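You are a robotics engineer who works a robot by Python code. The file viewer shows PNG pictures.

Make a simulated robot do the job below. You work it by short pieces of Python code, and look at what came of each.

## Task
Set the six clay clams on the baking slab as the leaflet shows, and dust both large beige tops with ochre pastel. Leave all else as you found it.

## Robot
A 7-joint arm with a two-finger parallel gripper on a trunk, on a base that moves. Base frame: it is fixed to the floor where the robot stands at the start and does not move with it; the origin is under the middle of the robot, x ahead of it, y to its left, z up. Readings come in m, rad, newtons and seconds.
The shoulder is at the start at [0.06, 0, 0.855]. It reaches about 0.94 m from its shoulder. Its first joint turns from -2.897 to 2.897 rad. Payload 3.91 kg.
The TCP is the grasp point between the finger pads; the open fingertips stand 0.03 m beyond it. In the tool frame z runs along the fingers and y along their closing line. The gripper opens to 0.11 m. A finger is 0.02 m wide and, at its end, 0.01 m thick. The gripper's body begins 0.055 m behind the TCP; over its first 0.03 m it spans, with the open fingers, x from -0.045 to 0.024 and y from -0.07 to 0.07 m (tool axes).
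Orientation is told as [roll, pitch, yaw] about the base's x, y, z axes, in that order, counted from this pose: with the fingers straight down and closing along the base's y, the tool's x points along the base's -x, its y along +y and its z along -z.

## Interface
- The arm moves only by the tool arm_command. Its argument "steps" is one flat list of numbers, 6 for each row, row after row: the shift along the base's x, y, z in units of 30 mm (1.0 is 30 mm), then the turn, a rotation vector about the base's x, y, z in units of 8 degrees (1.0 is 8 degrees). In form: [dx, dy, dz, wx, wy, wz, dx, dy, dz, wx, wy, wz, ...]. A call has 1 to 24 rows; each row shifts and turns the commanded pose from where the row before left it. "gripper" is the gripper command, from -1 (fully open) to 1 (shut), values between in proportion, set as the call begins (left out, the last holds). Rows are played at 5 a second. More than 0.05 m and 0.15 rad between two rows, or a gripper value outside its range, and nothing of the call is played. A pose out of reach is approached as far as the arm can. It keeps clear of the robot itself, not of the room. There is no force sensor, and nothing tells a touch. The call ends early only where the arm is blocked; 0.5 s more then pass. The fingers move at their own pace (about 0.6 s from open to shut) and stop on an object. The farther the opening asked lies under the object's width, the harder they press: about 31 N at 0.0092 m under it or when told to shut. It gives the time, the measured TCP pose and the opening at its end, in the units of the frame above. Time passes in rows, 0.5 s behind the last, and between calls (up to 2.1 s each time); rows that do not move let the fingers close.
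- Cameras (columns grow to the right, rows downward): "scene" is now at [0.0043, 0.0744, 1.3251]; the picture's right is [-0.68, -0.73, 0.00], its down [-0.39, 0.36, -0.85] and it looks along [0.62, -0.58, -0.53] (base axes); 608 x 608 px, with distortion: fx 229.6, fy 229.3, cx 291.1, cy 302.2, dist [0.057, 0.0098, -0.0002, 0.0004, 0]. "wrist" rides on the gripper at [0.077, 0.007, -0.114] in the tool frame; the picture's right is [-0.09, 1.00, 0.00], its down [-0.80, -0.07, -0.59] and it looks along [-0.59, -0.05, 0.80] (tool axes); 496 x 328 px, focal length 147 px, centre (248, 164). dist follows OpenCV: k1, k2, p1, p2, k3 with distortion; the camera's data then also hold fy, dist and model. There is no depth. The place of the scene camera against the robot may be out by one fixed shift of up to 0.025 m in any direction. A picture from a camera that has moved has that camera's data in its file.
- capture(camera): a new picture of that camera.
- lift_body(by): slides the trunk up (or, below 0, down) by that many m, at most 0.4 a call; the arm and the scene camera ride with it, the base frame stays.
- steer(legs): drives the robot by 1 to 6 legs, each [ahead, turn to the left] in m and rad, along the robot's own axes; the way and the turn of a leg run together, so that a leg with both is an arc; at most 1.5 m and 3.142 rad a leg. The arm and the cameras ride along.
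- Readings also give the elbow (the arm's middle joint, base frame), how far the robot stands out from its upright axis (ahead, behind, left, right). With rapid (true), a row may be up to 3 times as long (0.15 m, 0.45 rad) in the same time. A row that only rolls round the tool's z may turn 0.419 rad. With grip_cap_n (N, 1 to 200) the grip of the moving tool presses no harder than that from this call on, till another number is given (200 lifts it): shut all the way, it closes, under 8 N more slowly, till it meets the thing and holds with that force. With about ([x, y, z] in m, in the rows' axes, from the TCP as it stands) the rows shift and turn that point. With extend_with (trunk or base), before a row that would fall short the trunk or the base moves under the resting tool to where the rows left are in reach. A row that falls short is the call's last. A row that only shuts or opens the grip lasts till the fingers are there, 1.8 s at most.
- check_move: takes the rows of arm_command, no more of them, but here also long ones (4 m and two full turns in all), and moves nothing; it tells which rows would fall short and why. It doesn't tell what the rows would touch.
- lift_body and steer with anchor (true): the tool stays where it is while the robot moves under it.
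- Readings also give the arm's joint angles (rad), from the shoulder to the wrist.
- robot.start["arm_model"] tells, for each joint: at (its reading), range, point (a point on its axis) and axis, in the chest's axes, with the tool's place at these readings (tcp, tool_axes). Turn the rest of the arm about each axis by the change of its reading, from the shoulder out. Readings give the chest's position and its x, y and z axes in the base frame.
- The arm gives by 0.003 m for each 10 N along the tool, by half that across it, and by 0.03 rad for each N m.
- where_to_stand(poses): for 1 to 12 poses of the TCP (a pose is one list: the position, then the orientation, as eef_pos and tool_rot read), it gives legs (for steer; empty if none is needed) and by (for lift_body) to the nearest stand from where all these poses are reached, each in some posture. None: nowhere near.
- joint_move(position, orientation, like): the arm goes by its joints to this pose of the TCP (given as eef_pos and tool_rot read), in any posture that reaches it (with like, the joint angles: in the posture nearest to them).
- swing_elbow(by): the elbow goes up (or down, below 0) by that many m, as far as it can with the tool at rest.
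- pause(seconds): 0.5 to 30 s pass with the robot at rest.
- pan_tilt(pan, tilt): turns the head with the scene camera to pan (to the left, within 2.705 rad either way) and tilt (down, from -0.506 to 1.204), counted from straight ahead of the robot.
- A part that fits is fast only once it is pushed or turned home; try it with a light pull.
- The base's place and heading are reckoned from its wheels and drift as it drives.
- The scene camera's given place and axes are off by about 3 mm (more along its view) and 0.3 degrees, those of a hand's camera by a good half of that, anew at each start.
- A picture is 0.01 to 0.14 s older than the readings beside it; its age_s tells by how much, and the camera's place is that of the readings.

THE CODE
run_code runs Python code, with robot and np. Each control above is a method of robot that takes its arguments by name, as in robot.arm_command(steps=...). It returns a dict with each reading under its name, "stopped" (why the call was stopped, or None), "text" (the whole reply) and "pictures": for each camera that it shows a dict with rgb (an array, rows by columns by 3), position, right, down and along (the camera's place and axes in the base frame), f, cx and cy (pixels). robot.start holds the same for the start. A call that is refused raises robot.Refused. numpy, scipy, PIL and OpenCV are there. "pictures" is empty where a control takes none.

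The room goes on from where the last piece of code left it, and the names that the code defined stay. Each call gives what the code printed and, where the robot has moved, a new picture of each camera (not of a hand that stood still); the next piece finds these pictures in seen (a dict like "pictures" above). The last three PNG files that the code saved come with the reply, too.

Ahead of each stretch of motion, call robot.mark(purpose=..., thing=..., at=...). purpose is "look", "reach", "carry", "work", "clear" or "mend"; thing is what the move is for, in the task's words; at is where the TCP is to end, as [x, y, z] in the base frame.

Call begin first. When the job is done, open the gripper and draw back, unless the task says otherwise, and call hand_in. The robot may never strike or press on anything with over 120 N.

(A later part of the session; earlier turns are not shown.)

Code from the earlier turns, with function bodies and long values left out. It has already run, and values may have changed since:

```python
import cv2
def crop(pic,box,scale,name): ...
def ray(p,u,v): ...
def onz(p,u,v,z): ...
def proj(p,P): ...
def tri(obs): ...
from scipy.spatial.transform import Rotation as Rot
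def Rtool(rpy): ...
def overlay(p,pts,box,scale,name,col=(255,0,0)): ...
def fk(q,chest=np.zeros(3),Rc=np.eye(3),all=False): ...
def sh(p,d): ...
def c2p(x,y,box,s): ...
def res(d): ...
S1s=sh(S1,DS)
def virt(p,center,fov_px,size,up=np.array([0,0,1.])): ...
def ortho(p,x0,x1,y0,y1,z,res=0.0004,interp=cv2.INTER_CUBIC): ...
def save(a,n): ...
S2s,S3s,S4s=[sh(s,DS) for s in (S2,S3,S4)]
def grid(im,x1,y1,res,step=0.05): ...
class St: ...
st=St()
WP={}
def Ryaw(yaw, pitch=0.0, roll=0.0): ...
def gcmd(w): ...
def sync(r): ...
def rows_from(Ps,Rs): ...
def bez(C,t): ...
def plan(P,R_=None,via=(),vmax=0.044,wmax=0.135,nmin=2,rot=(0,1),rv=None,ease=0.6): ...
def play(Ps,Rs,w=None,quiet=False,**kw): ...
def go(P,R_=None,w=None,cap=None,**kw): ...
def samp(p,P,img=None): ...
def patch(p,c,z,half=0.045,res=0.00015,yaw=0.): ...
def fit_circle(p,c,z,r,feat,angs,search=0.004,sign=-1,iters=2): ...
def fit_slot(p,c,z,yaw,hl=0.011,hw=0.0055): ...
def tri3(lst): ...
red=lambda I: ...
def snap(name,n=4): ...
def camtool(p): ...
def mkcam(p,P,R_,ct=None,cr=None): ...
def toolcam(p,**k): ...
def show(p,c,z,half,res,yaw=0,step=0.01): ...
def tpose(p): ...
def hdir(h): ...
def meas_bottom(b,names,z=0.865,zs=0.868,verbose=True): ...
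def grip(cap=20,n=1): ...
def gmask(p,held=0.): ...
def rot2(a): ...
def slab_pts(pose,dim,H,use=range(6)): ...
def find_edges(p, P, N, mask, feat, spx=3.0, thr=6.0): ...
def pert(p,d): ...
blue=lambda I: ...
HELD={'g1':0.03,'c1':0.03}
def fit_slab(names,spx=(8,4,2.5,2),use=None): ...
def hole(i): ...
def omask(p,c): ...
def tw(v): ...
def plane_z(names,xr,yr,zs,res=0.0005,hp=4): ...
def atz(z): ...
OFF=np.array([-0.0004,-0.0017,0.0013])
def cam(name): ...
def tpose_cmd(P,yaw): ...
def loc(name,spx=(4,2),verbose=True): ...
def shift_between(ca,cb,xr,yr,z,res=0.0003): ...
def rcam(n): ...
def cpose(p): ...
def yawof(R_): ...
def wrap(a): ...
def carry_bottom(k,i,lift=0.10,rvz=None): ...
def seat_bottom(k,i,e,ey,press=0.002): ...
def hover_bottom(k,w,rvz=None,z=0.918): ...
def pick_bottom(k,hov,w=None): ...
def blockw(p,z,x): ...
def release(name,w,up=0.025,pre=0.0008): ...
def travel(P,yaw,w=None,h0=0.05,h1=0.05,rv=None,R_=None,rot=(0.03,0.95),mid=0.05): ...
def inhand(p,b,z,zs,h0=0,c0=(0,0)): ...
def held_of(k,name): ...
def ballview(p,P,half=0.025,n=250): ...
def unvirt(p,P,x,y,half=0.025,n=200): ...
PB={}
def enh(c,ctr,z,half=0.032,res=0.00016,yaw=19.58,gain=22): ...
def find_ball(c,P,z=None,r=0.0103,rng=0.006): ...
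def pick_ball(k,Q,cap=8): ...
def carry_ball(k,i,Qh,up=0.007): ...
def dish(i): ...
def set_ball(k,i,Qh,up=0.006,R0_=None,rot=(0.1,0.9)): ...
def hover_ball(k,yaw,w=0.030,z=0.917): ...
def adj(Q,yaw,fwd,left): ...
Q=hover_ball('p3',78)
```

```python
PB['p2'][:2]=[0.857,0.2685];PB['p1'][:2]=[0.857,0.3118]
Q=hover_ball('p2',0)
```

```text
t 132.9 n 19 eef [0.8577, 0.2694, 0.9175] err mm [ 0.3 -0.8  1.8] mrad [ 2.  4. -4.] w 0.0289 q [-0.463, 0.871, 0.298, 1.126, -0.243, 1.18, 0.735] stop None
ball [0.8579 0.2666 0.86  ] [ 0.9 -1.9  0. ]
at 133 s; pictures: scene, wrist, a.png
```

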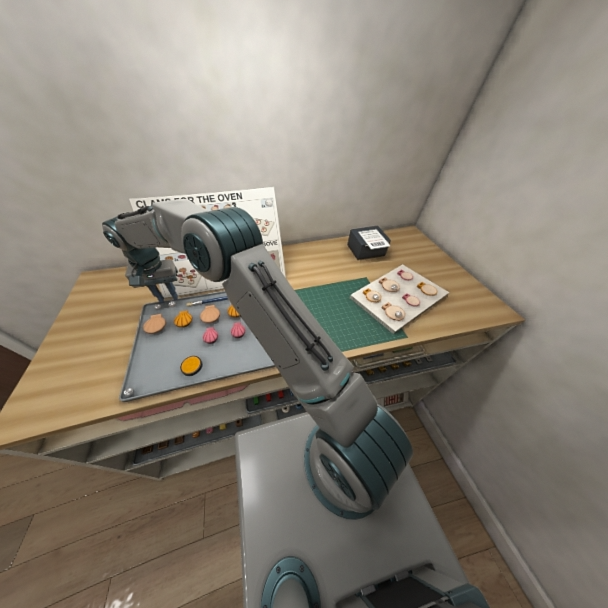

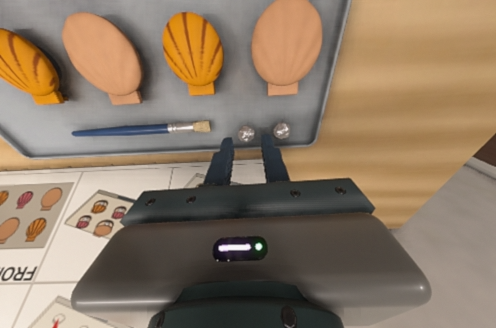

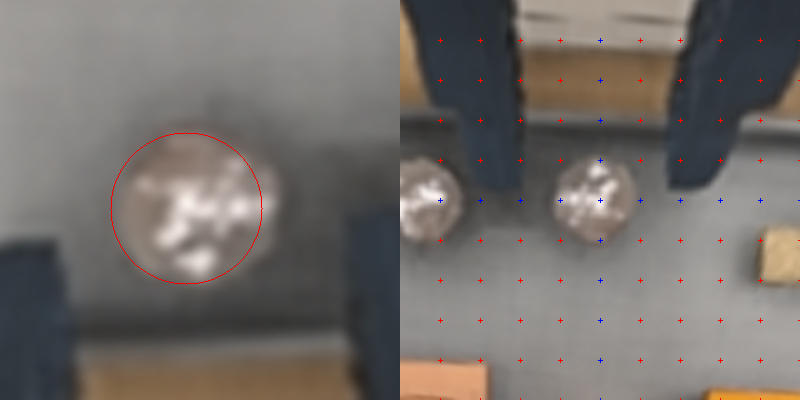

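```python
pick_ball('p2',adj(Q,0,-0.001,0.0011))
set_ball('p2',4,np.array([0.001,0,-0.030]))
PB['p1'][:2]=[0.857,0.3113]
Q=hover_ball('p1',0)
```

```text
t 133.7 n 2 eef [0.859, 0.2682, 0.8897] err mm [ 2.4 -0.2  0.7] mrad [ 2.  4. -4.] w 0.0289 q [-0.463, 0.895, 0.29, 1.159, -0.246, 1.122, 0.738] stop None
t 134.8 n 1 eef [0.8582, 0.2677, 0.8909] err mm [ 1.6 -0.7  1.9] mrad [ 2.  4. -4.] w 0.0175 q [-0.463, 0.892, 0.29, 1.164, -0.246, 1.121, 0.738] stop None
in hand [  4.6  -0.2 -29.5] w 0.0175
t 139.3 n 20 eef [0.6471, -0.4775, 0.9121] err mm [0.1 1.1 2. ] mrad [ 3.  2. -4.] w 0.0174 q [0.942, 0.508, 0.122, 1.789, -0.077, 0.853, -1.141] stop None
loc p2h n 71 res 0.1 TCP [ 0.6469 -0.4799  0.912 ] -cmd-OFF [0.3 0.4 0.6] rpy [ 0.1   0.17 19.14]
ball - dish [-0.4  0.8  5.9] w 0.0174
t 139.9 n 2 eef [0.6473, -0.4794, 0.9075] err mm [-0.1  0.   3.3] mrad [ 2.  2. -4.] w 0.0174 q [0.941, 0.518, 0.12, 1.787, -0.079, 0.841, -1.14] stop None
loc p2r n 77 res 0.09 TCP [ 0.6473 -0.4817  0.9321] -cmd-OFF [ 0.3 -0.6  1.6] rpy [-0.    0.16 19.14]
t 146.2 n 21 eef [0.8561, 0.3134, 0.9167] err mm [-1.3  0.4  1. ] mrad [-6.  0. -4.] w 0.0293 q [-0.539, 0.956, 0.302, 0.956, -0.262, 1.264, 0.784] stop None
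ball [0.8563 0.3101 0.86  ] [-0.7 -1.2  0. ]
at 146 s; pictures: scene, wrist, b.png, c.png, a.png
```

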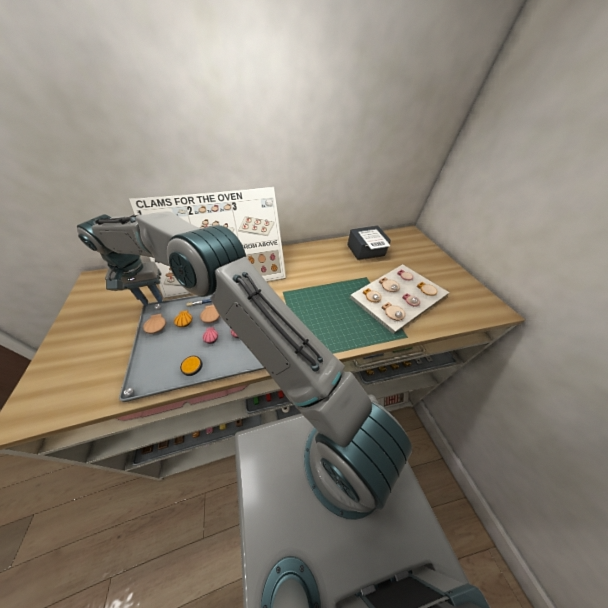

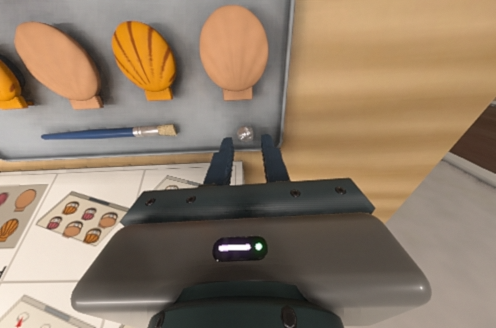

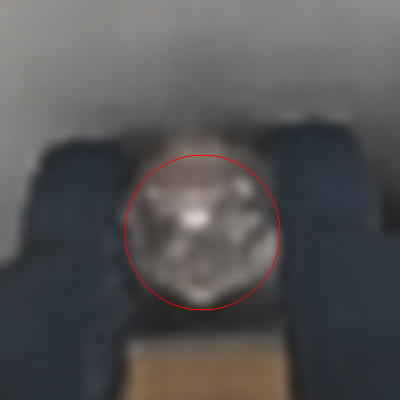

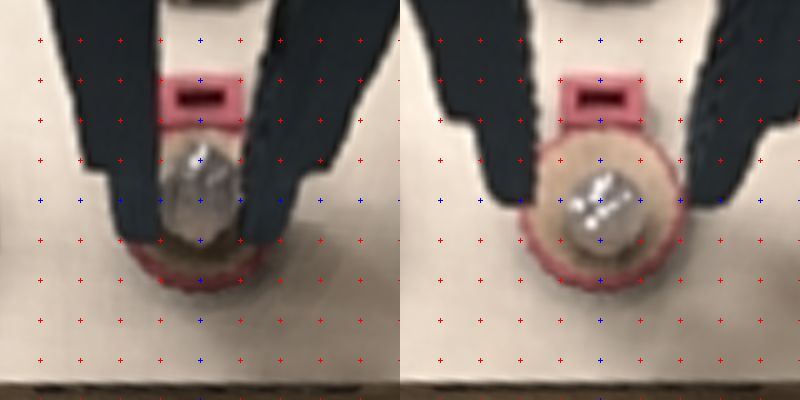

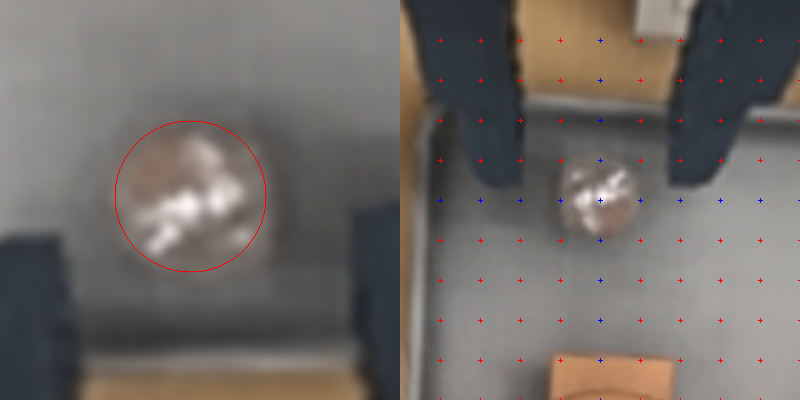

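```python
pick_ball('p1',adj(Q,0,0.0,0.0004))
set_ball('p1',2,np.array([0.0005,0,-0.030]))
PB['p5'][:]=[0.5903,0.3465,0.860]
R5=Ryaw(-2,roll=17);ax=R5[:,2]
G5=PB['p5']+[0.002,0,0]-0.0295*ax
robot.mark(purpose="reach", thing="foil ball", at=[float(x) for x in G5])
travel(G5-0.028*ax,-2,w=0.028,R_=R5);p=snap('p5v');Q,v=find_ball(cam(p),PB['p5'],r=0.0098);print(Q)
save(np.hstack([v,show(cam(p),Q[:2],0.860,0.05,0.00025,yaw=-2)]),'a.png')
```

```text
t 147.1 n 2 eef [0.8576, 0.3094, 0.8883] err mm [ 0.5 -0.9 -0.1] mrad [-5.  0. -4.] w 0.0293 q [-0.534, 0.974, 0.295, 1.004, -0.264, 1.199, 0.785] stop None
t 148.4 n 1 eef [0.8576, 0.309, 0.8885] err mm [ 0.5 -1.3  0.1] mrad [-6.  0. -4.] w 0.0171 q [-0.534, 0.972, 0.295, 1.005, -0.264, 1.199, 0.785] stop None
in hand [  2.3   0.3 -29.5] w 0.0171
t 153.3 n 22 eef [0.7568, -0.5308, 0.9113] err mm [ 0.5 -0.2  1.2] mrad [-4.  5. -6.] w 0.0172 q [0.915, 0.78, 0.255, 1.311, -0.208, 1.077, -0.988] stop None
loc p1h n 49 res 0.07 TCP [ 0.7563 -0.5323  0.9122] -cmd-OFF [ 0.3 -0.   0.8] rpy [-0.14  0.39 19.24]
ball - dish [-0.4  0.2  6.1] w 0.0172
t 154.1 n 2 eef [0.7559, -0.5301, 0.9046] err mm [-0.9  0.7  0.6] mrad [-5.  5. -6.] w 0.0172 q [0.915, 0.789, 0.251, 1.314, -0.211, 1.063, -0.986] stop None
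loc p1r n 51 res 0.04 TCP [ 0.7575 -0.5335  0.9308] -cmd-OFF [ 1.1 -0.9  0.6] rpy [-0.19  0.27 19.19]
t 160.8 n 22 eef [0.5908, 0.3314, 0.9133] err mm [-1.3  0.  -0.4] mrad [ 1.  2. -6.] w 0.0291 q [-0.499, 0.463, 0.569, 1.981, -0.168, 0.515, 1.145] stop None
[0.59324176 0.35034867 0.86      ]
at 161 s; pictures: scene, wrist, b.png, c.png, a.png
```

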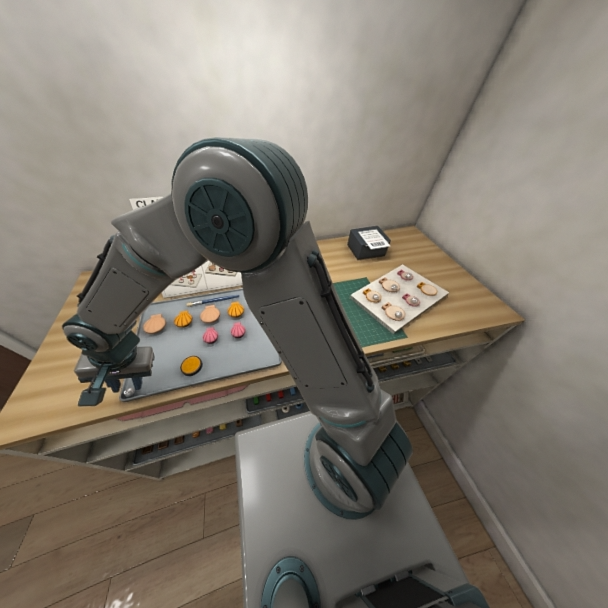

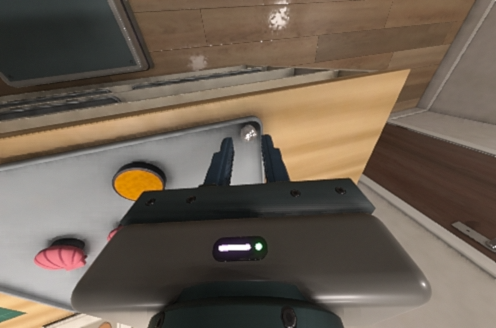

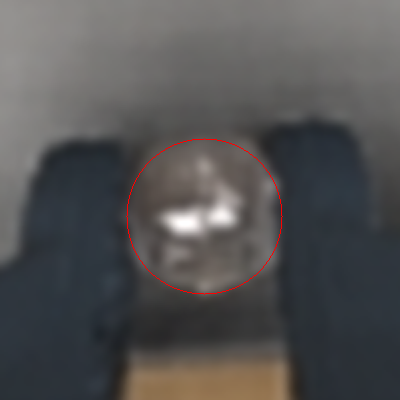

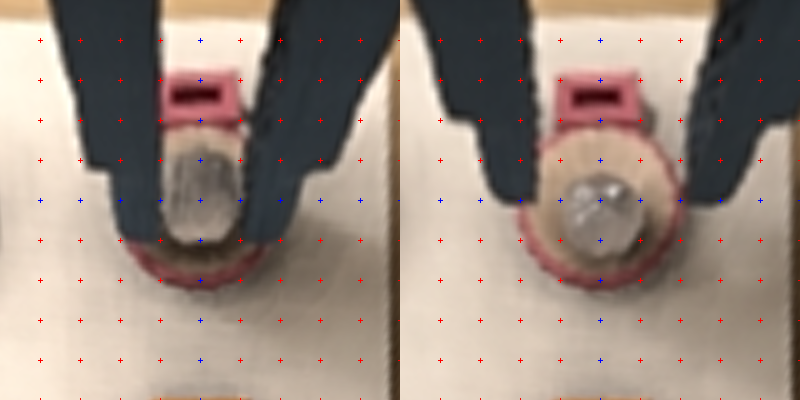

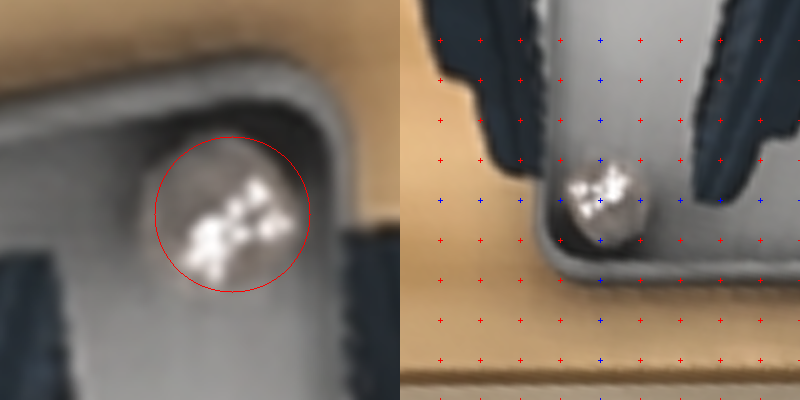

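```python
Qc=adj(Q,-2,-0.0003,-0.0022);Qc[2]=0.861
Pt,Rt=cpose(WP['p5v']);d=Qc+[0.001,0,0]-0.0295*ax-Pt;print(d)
go(st.P+d,via=[st.P+d-0.018*ax],vmax=0.012);r=grip(8);p=snap('p5g');HELD['p5g']=0.013
Qh,v=find_ball(toolcam(p),np.array([0,0,-0.0295]),r=0.0098);print(Qh);save(v,'b.png')
```

```text
[ 0.00172227  0.00933617 -0.02545301]
t 161.8 n 3 eef [0.5931, 0.3409, 0.8913] err mm [-0.7  0.2  3.1] mrad [-1.  4. -7.] w 0.0288 q [-0.552, 0.522, 0.524, 1.965, -0.202, 0.471, 1.171] stop None
t 162.8 n 1 eef [0.594, 0.3424, 0.8884] err mm [0.2 1.7 0.2] mrad [-8.  1. -1.] w 0.0195 q [-0.555, 0.524, 0.522, 1.96, -0.206, 0.48, 1.169] stop None
[-0.00064916  0.0023147  -0.0295    ]
at 163 s; pictures: scene, wrist, b.png
```

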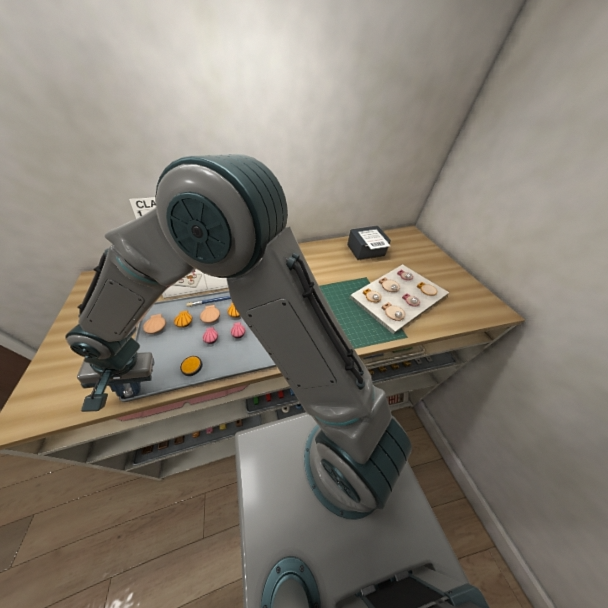

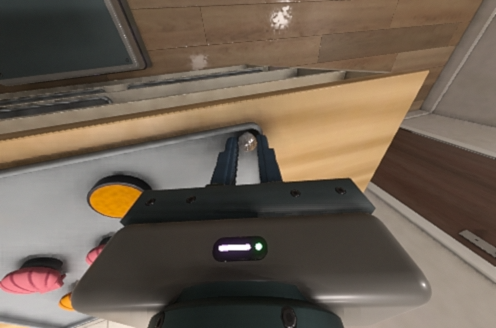

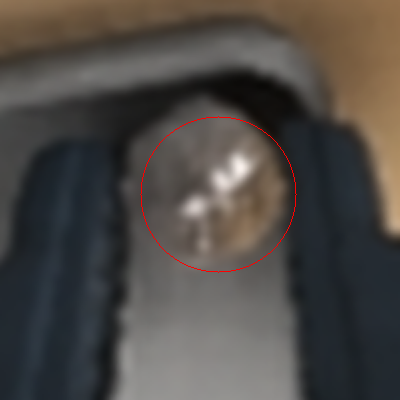

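```python
set_ball('p5',5,np.array([-0.0022,0,-0.0305]),rot=(0.05,0.7))
save(virt(cam('bP1g'),[0.80,0.24,0.864],4500,(1200,800)),'a.png')
save(virt(cam('p4g'),[0.735,0.157,0.864],1800,(1200,800)),'b.png')
```

```text
t 167.9 n 23 eef [0.6748, -0.5607, 0.9129] err mm [-0.1 -1.2  2.3] mrad [-4.  3. -5.] w 0.0194 q [0.99, 0.688, 0.14, 1.461, -0.11, 1.0, -1.18] stop None
loc p5h n 70 res 0.07 TCP [ 0.6748 -0.5619  0.9135] -cmd-OFF [ 0.3 -0.7  1.6] rpy [-0.1   0.31 19.21]
ball - dish [-0.4 -0.4  6.9] w 0.0194
t 168.6 n 2 eef [0.6746, -0.559, 0.9053] err mm [-0.7  0.   1.6] mrad [-5.  5. -5.] w 0.0194 q [0.988, 0.695, 0.138, 1.468, -0.112, 0.984, -1.178] stop None
loc p5r n 73 res 0.1 TCP [ 0.6753 -0.5618  0.9314] -cmd-OFF [ 0.3 -1.1  1.4] rpy [-0.2   0.3  19.23]
at 170 s; pictures: scene, wrist, c.png, a.png, b.png
```

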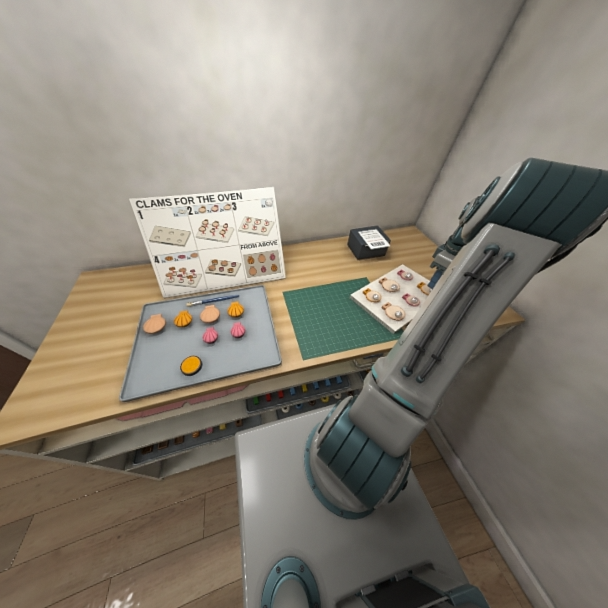

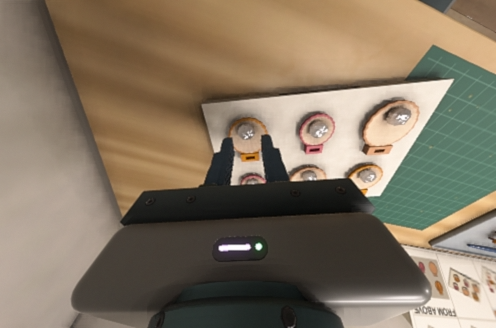

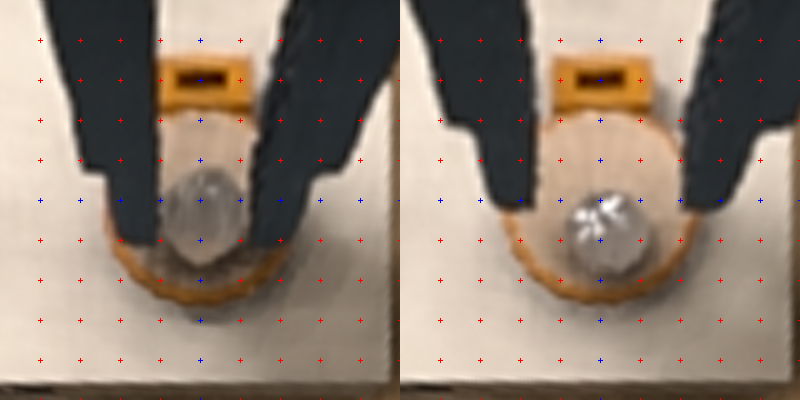

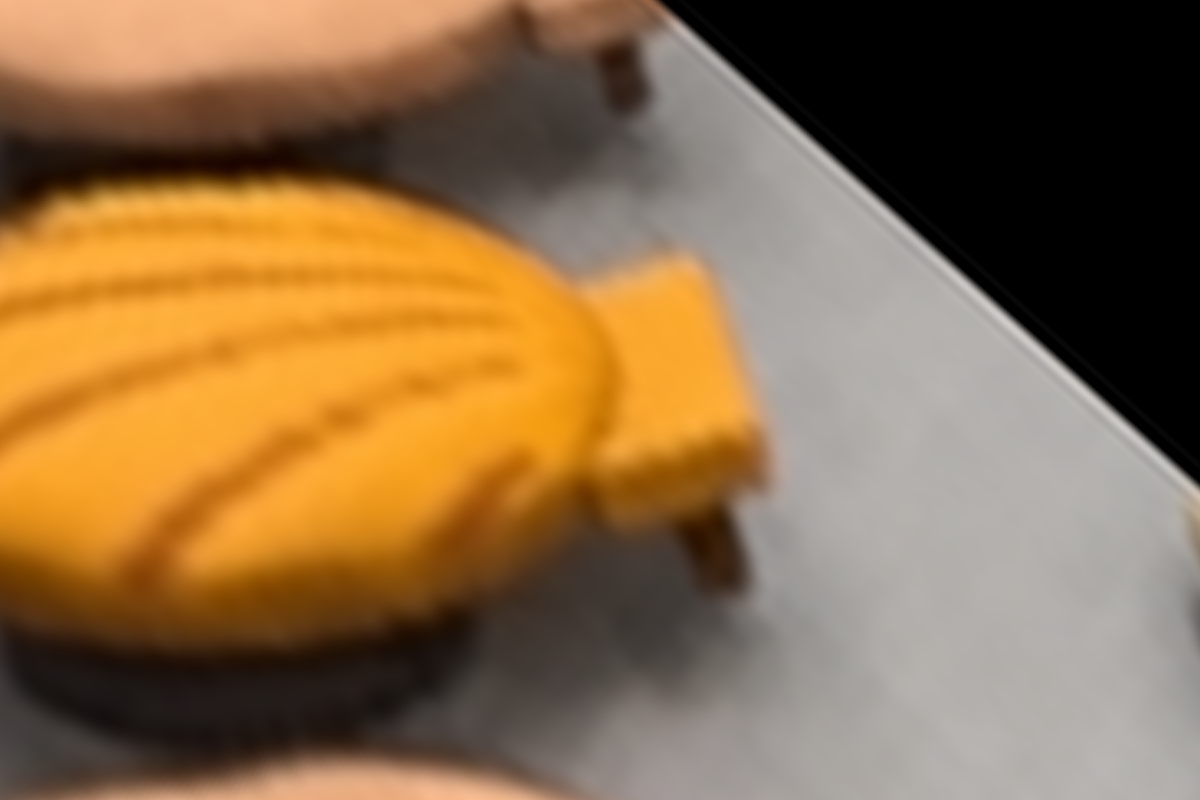

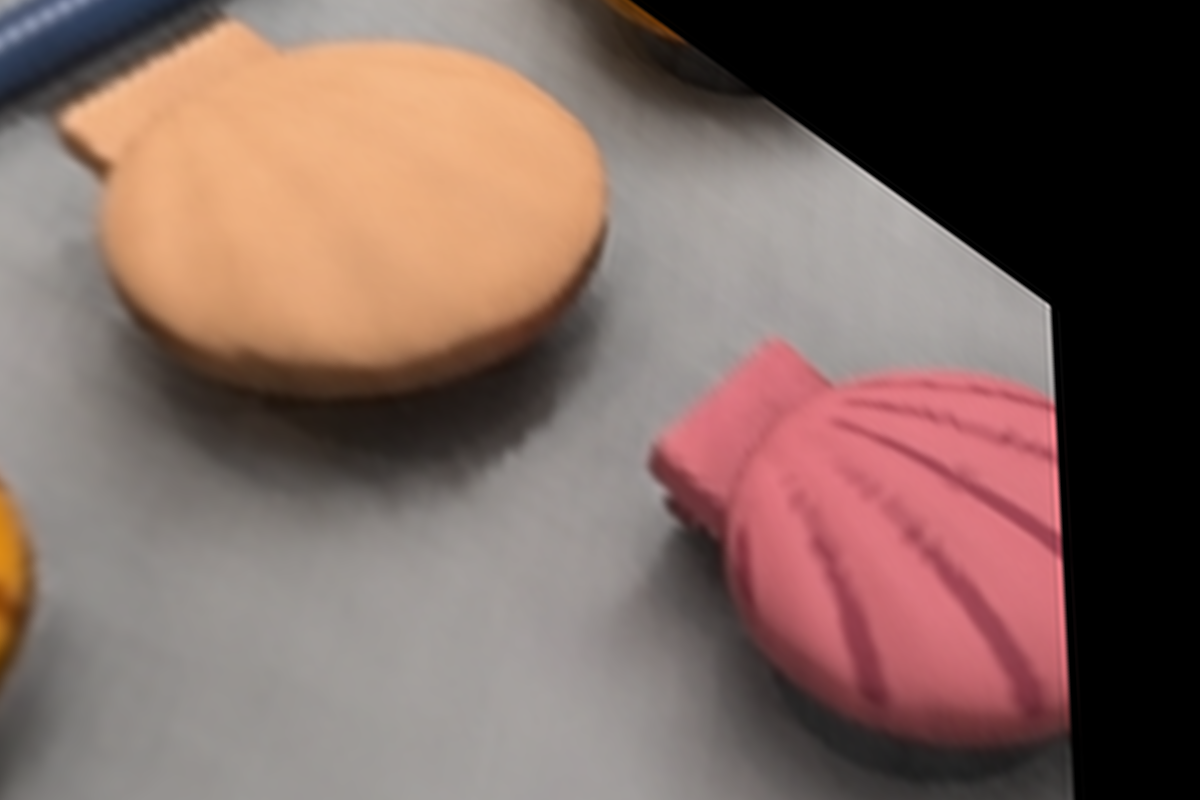

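```python
TP=dict(tB1=dict(c=[0.783,0.305],r=0.029),tO1=dict(c=[0.779,0.233],r=0.025),tB2=dict(c=[0.773,0.159],r=0.029),tO2=dict(c=[0.770,0.079],r=0.025),tP1=dict(c=[0.700,0.157],r=0.021),tP2=dict(c=[0.698,0.078],r=0.021))
TV=['w1','w2','g1','b2h','bO2g','bB2v','bB2g','bO1v','bO1g','bP1v','bP1g','bP2v','bP2g','p6v','p6g','p4v','p4g','p3v','p3g','p2v','p2g','p1v','p1g','p5v','p5g']
def visible(n,P):
    c=cam(n);d=np.array(P)-c['position']
    if d@c['along']<0.02: return False
    u,v=proj(c,np.array(P))[0]
    return 4<u<492 and 4<v<324 and gmask(WP[n],HELD.get(n,0))[int(v),int(u)]==0
def tile(n,P,half=0.025,N=300,label=True):
    c=cam(n);d=np.array(P)-c['position'];im=virt(c,P,np.linalg.norm(d)*N/(2*half),(N,N)).copy()
    if label: cv2.putText(im,'%s az%d el%d'%(n,np.degrees(np.arctan2(d[1],d[0])),np.degrees(np.arcsin(-d[2]/np.linalg.norm(d)))),(2,12),0,.45,(255,255,0),1)
    return im
def montage(ims,w=5):
    ims=ims+[np.zeros_like(ims[0])]*(-len(ims)%w);return np.vstack([np.hstack(ims[i:i+w]) for i in range(0,len(ims),w)])
def earviews(keys,maxel=62):
    ims=[]
    for k in keys:
        P=[TP[k]['c'][0]+TP[k]['r']+0.003,TP[k]['c'][1],0.863]
        for n in TV:
            d=np.array(P)-cam(n)['position']
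            if visible(n,P) and abs(d[1])>1.5*d[0] and np.degrees(np.arcsin(-d[2]/np.linalg.norm(d)))<maxel:
                im=tile(n,P,0.022);cv2.putText(im,k,(2,290),0,.5,(255,0,0),1);ims.append(im)
    return ims
save(montage(earviews(['tB1','tB2'])),'a.png');save(montage(earviews(['tO1','tO2'])),'b.png');save(montage(earviews(['tP1','tP2'])),'c.png')
```

```text
at 170 s; pictures: a.png, b.png, c.png
```

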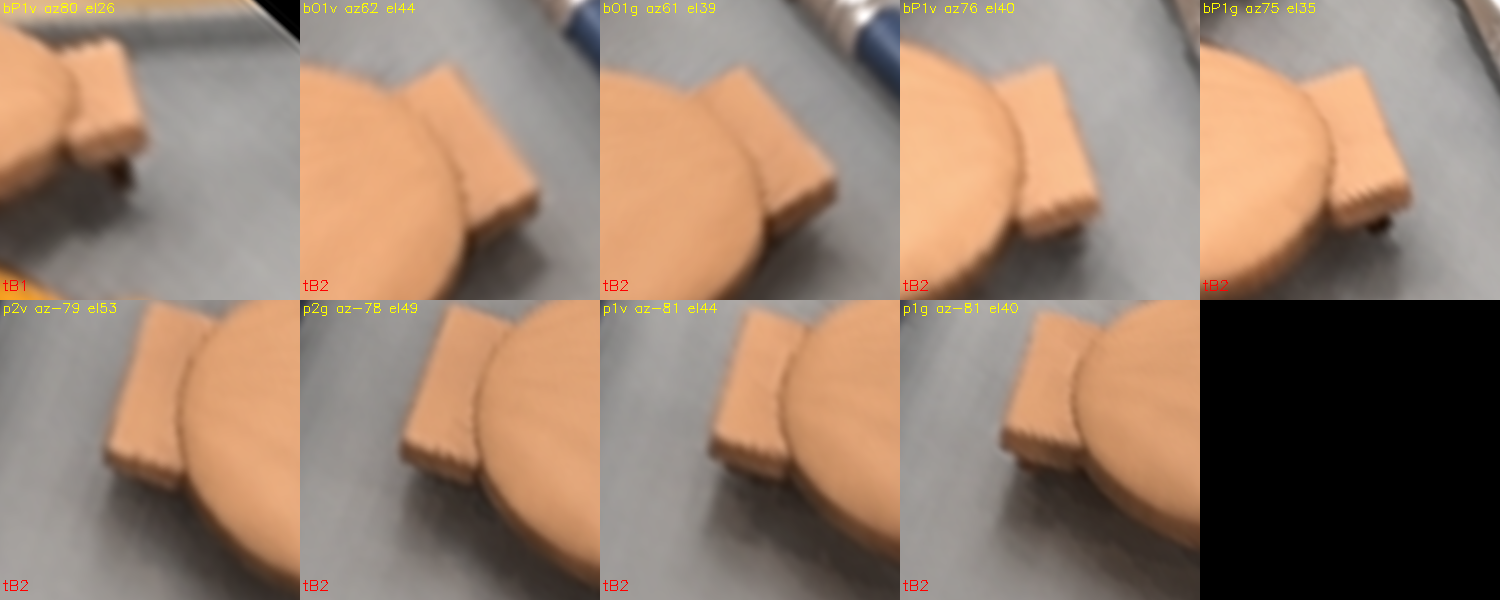

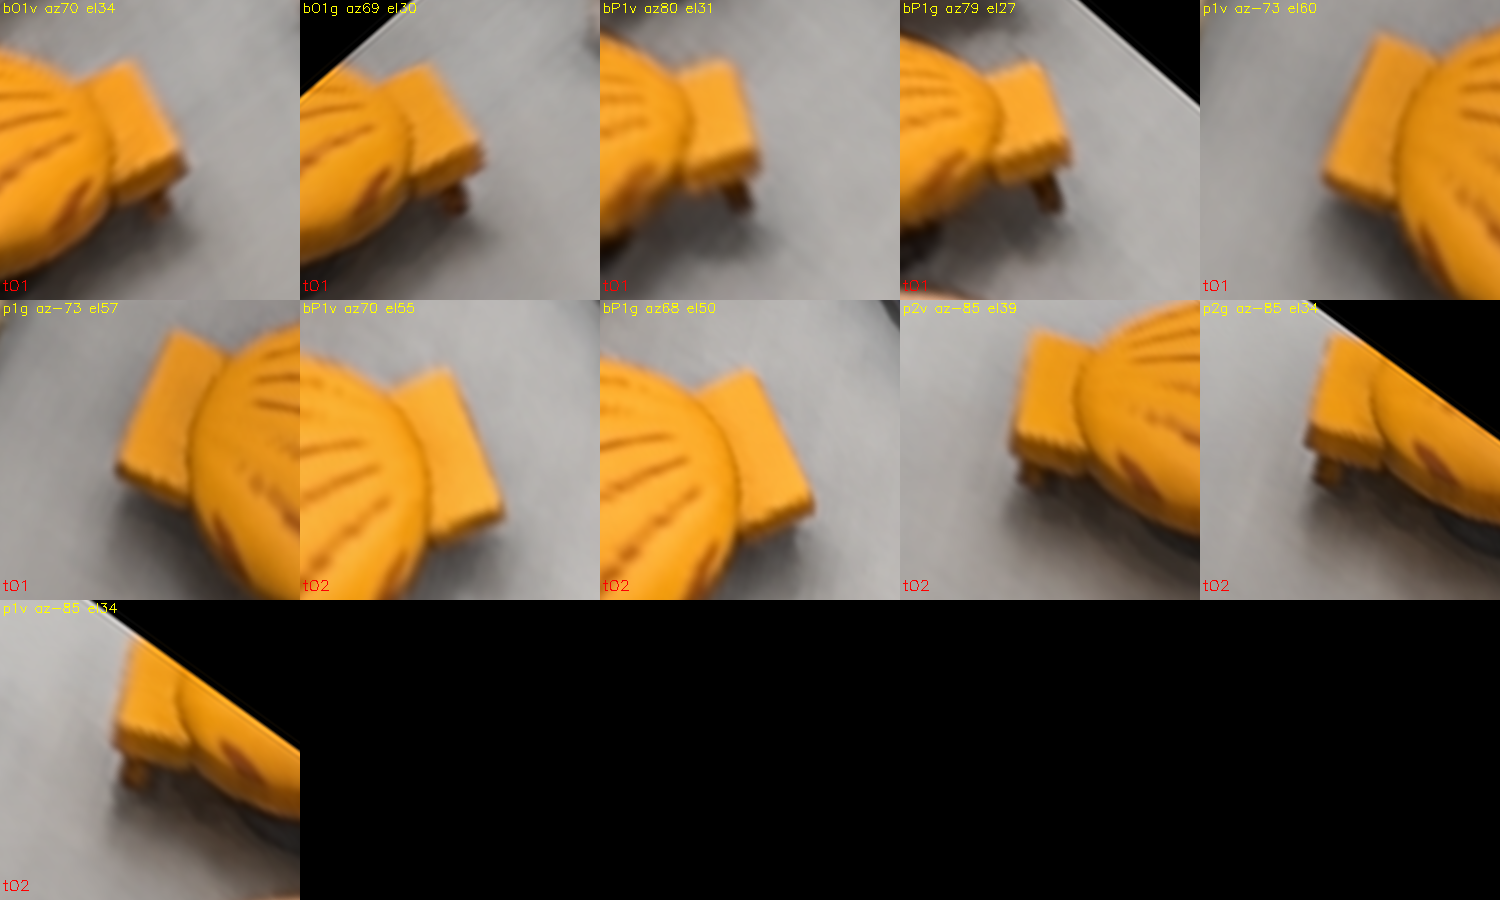

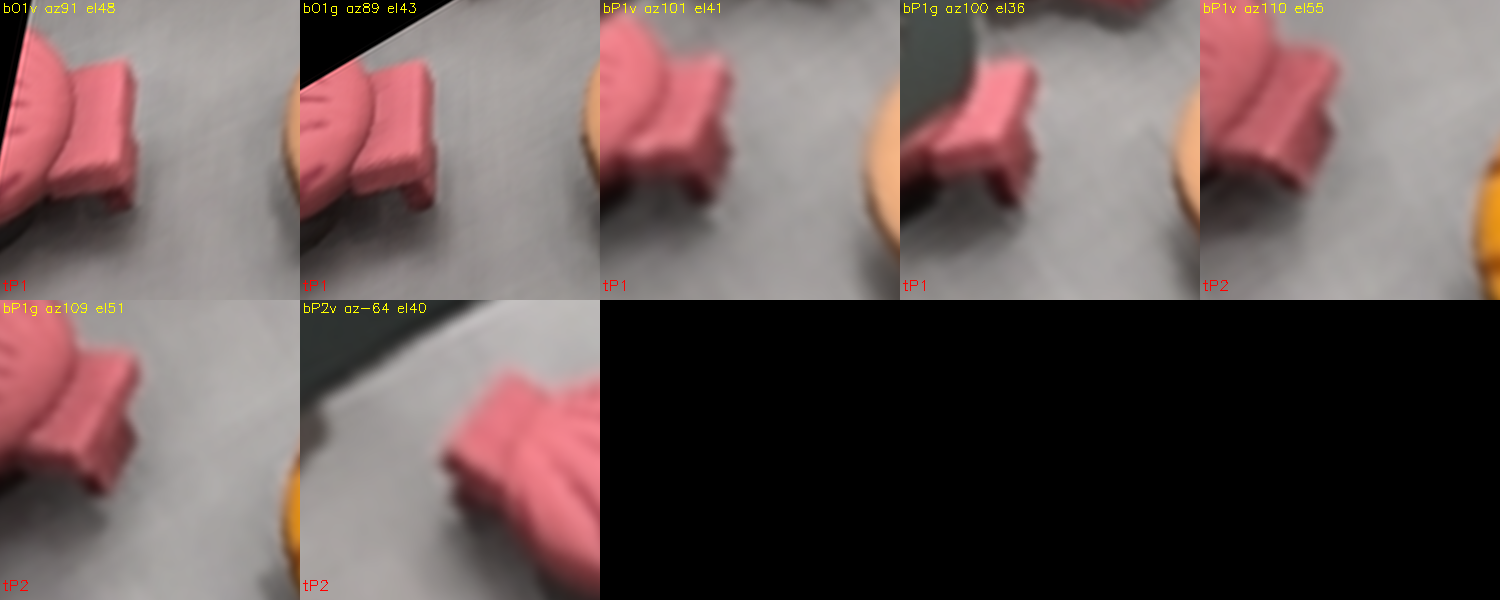

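```python
from scipy.sparse import lil_matrix
from scipy.spatial import ConvexHull
def Rey(yaw,al): return Rot.from_euler('ZY',[yaw,-al]).as_matrix()
# per size: zE, alpha, eb, ew, et, tt, tw, tl, sx, sz, r, hr, hd
SZN=['zE','al','eb','ew','et','tt','tw','tl','sx','sz','r','hr','hd']
SZ=dict(B=np.array([0.8635,0.15,0.0062,0.0148,0.004,0.0015,0.0055,0.009,-0.034,-0.001,0.029,0.003,0.009]),
        O=np.array([0.8640,0.20,0.0062,0.0125,0.004,0.0015,0.0055,0.009,-0.030,-0.0015,0.025,0.003,0.009]),
        P=np.array([0.8645,0.30,0.0062,0.0107,0.004,0.0015,0.0055,0.009,-0.026,-0.002,0.021,0.003,0.009]))
TPOS={k:np.array([v['c'][0]+v['r']+0.005,v['c'][1]-0.001,-0.03]) for k,v in TP.items()}
def box(lo,hi): return np.array([[x,y,z] for x in(lo[0],hi[0]) for y in(lo[1],hi[1]) for z in(lo[2],hi[2])])
BE=[(0,1),(2,3),(4,5),(6,7),(0,2),(1,3),(4,6),(5,7),(0,4),(1,5),(2,6),(3,7)]
_a=np.linspace(0,2*np.pi,48,endpoint=False)
def top_parts(s,pos,Rw=None,E=None):
    zE,al,eb,ew,et,tt,tw_,tl,sx,sz,r,hr,hd=s
    E=np.array([pos[0],pos[1],zE]) if E is None else E
    Re=Rey(pos[2],al) if Rw is None else Rw;Rs=Re@Rey(0,al).T
    ear=box([-0.011,-ew,0],[eb,ew,et])@Re.T+E;ton=box([-tt,-tw_,-tl],[tt,tw_,0])@Re.T+E
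    rings=[(r,0),(r,hr)]+[(r*np.cos(t),hr+hd*np.sin(t)) for t in np.linspace(0.2,1.4,6)]
    shell=np.concatenate([np.c_[sx+rr*np.cos(_a),rr*np.sin(_a),np.full(48,sz+z)] for rr,z in rings])@Rs.T+E
    return ear,ton,shell
def draw_top(n,k,half=0.022,N=300,c=None,P=None):
    c=CAM.get(n,cam(n)) if c is None else c;s=SZ[k[1]];ear,ton,shell=top_parts(s,TPOS[k]);P=np.r_[TPOS[k][:2]-[0.003,0],s[0]] if P is None else P
    o=c['position'];a=P-o;dist=np.linalg.norm(a);a=a/dist;f=dist*N/(2*half);im=virt(c,P,f,(N,N)).copy()
    r_=np.cross(a,[0,0,1.]);r_/=np.linalg.norm(r_);vc=dict(position=o,along=a,right=r_,down=np.cross(a,r_),f=f,cx=N/2,cy=N/2)
    for b,col in((ear,(0,0,255)),(ton,(0,255,0))):
        uv=proj(vc,b)
        for i,j in BE: cv2.line(im,tuple(np.round(uv[i]*16).astype(int)),tuple(np.round(uv[j]*16).astype(int)),col,1,cv2.LINE_AA,4)
    uv=proj(vc,shell);cv2.polylines(im,[np.round(uv[ConvexHull(uv).vertices]*16).astype(np.int32)],True,(255,255,255),1,cv2.LINE_AA,4)
    cv2.putText(im,k+' '+n,(2,12),0,.45,(255,255,0),1);return im
CAM={}
save(montage([draw_top(n,k) for k,ns in dict(tB1=['bP1v','p2v','p1v','p3v','bB2v'],tB2=['bP1g','p1g','p2v','p4g','bO1v'],tO1=['bP1g','p1g','p2v','p3g','bO1g'],tP1=['bO1g','bP1g','p4v','b2h','w2']).items() for n in ns]),'a.png')
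```

```text
at 170 s; pictures: a.png
```

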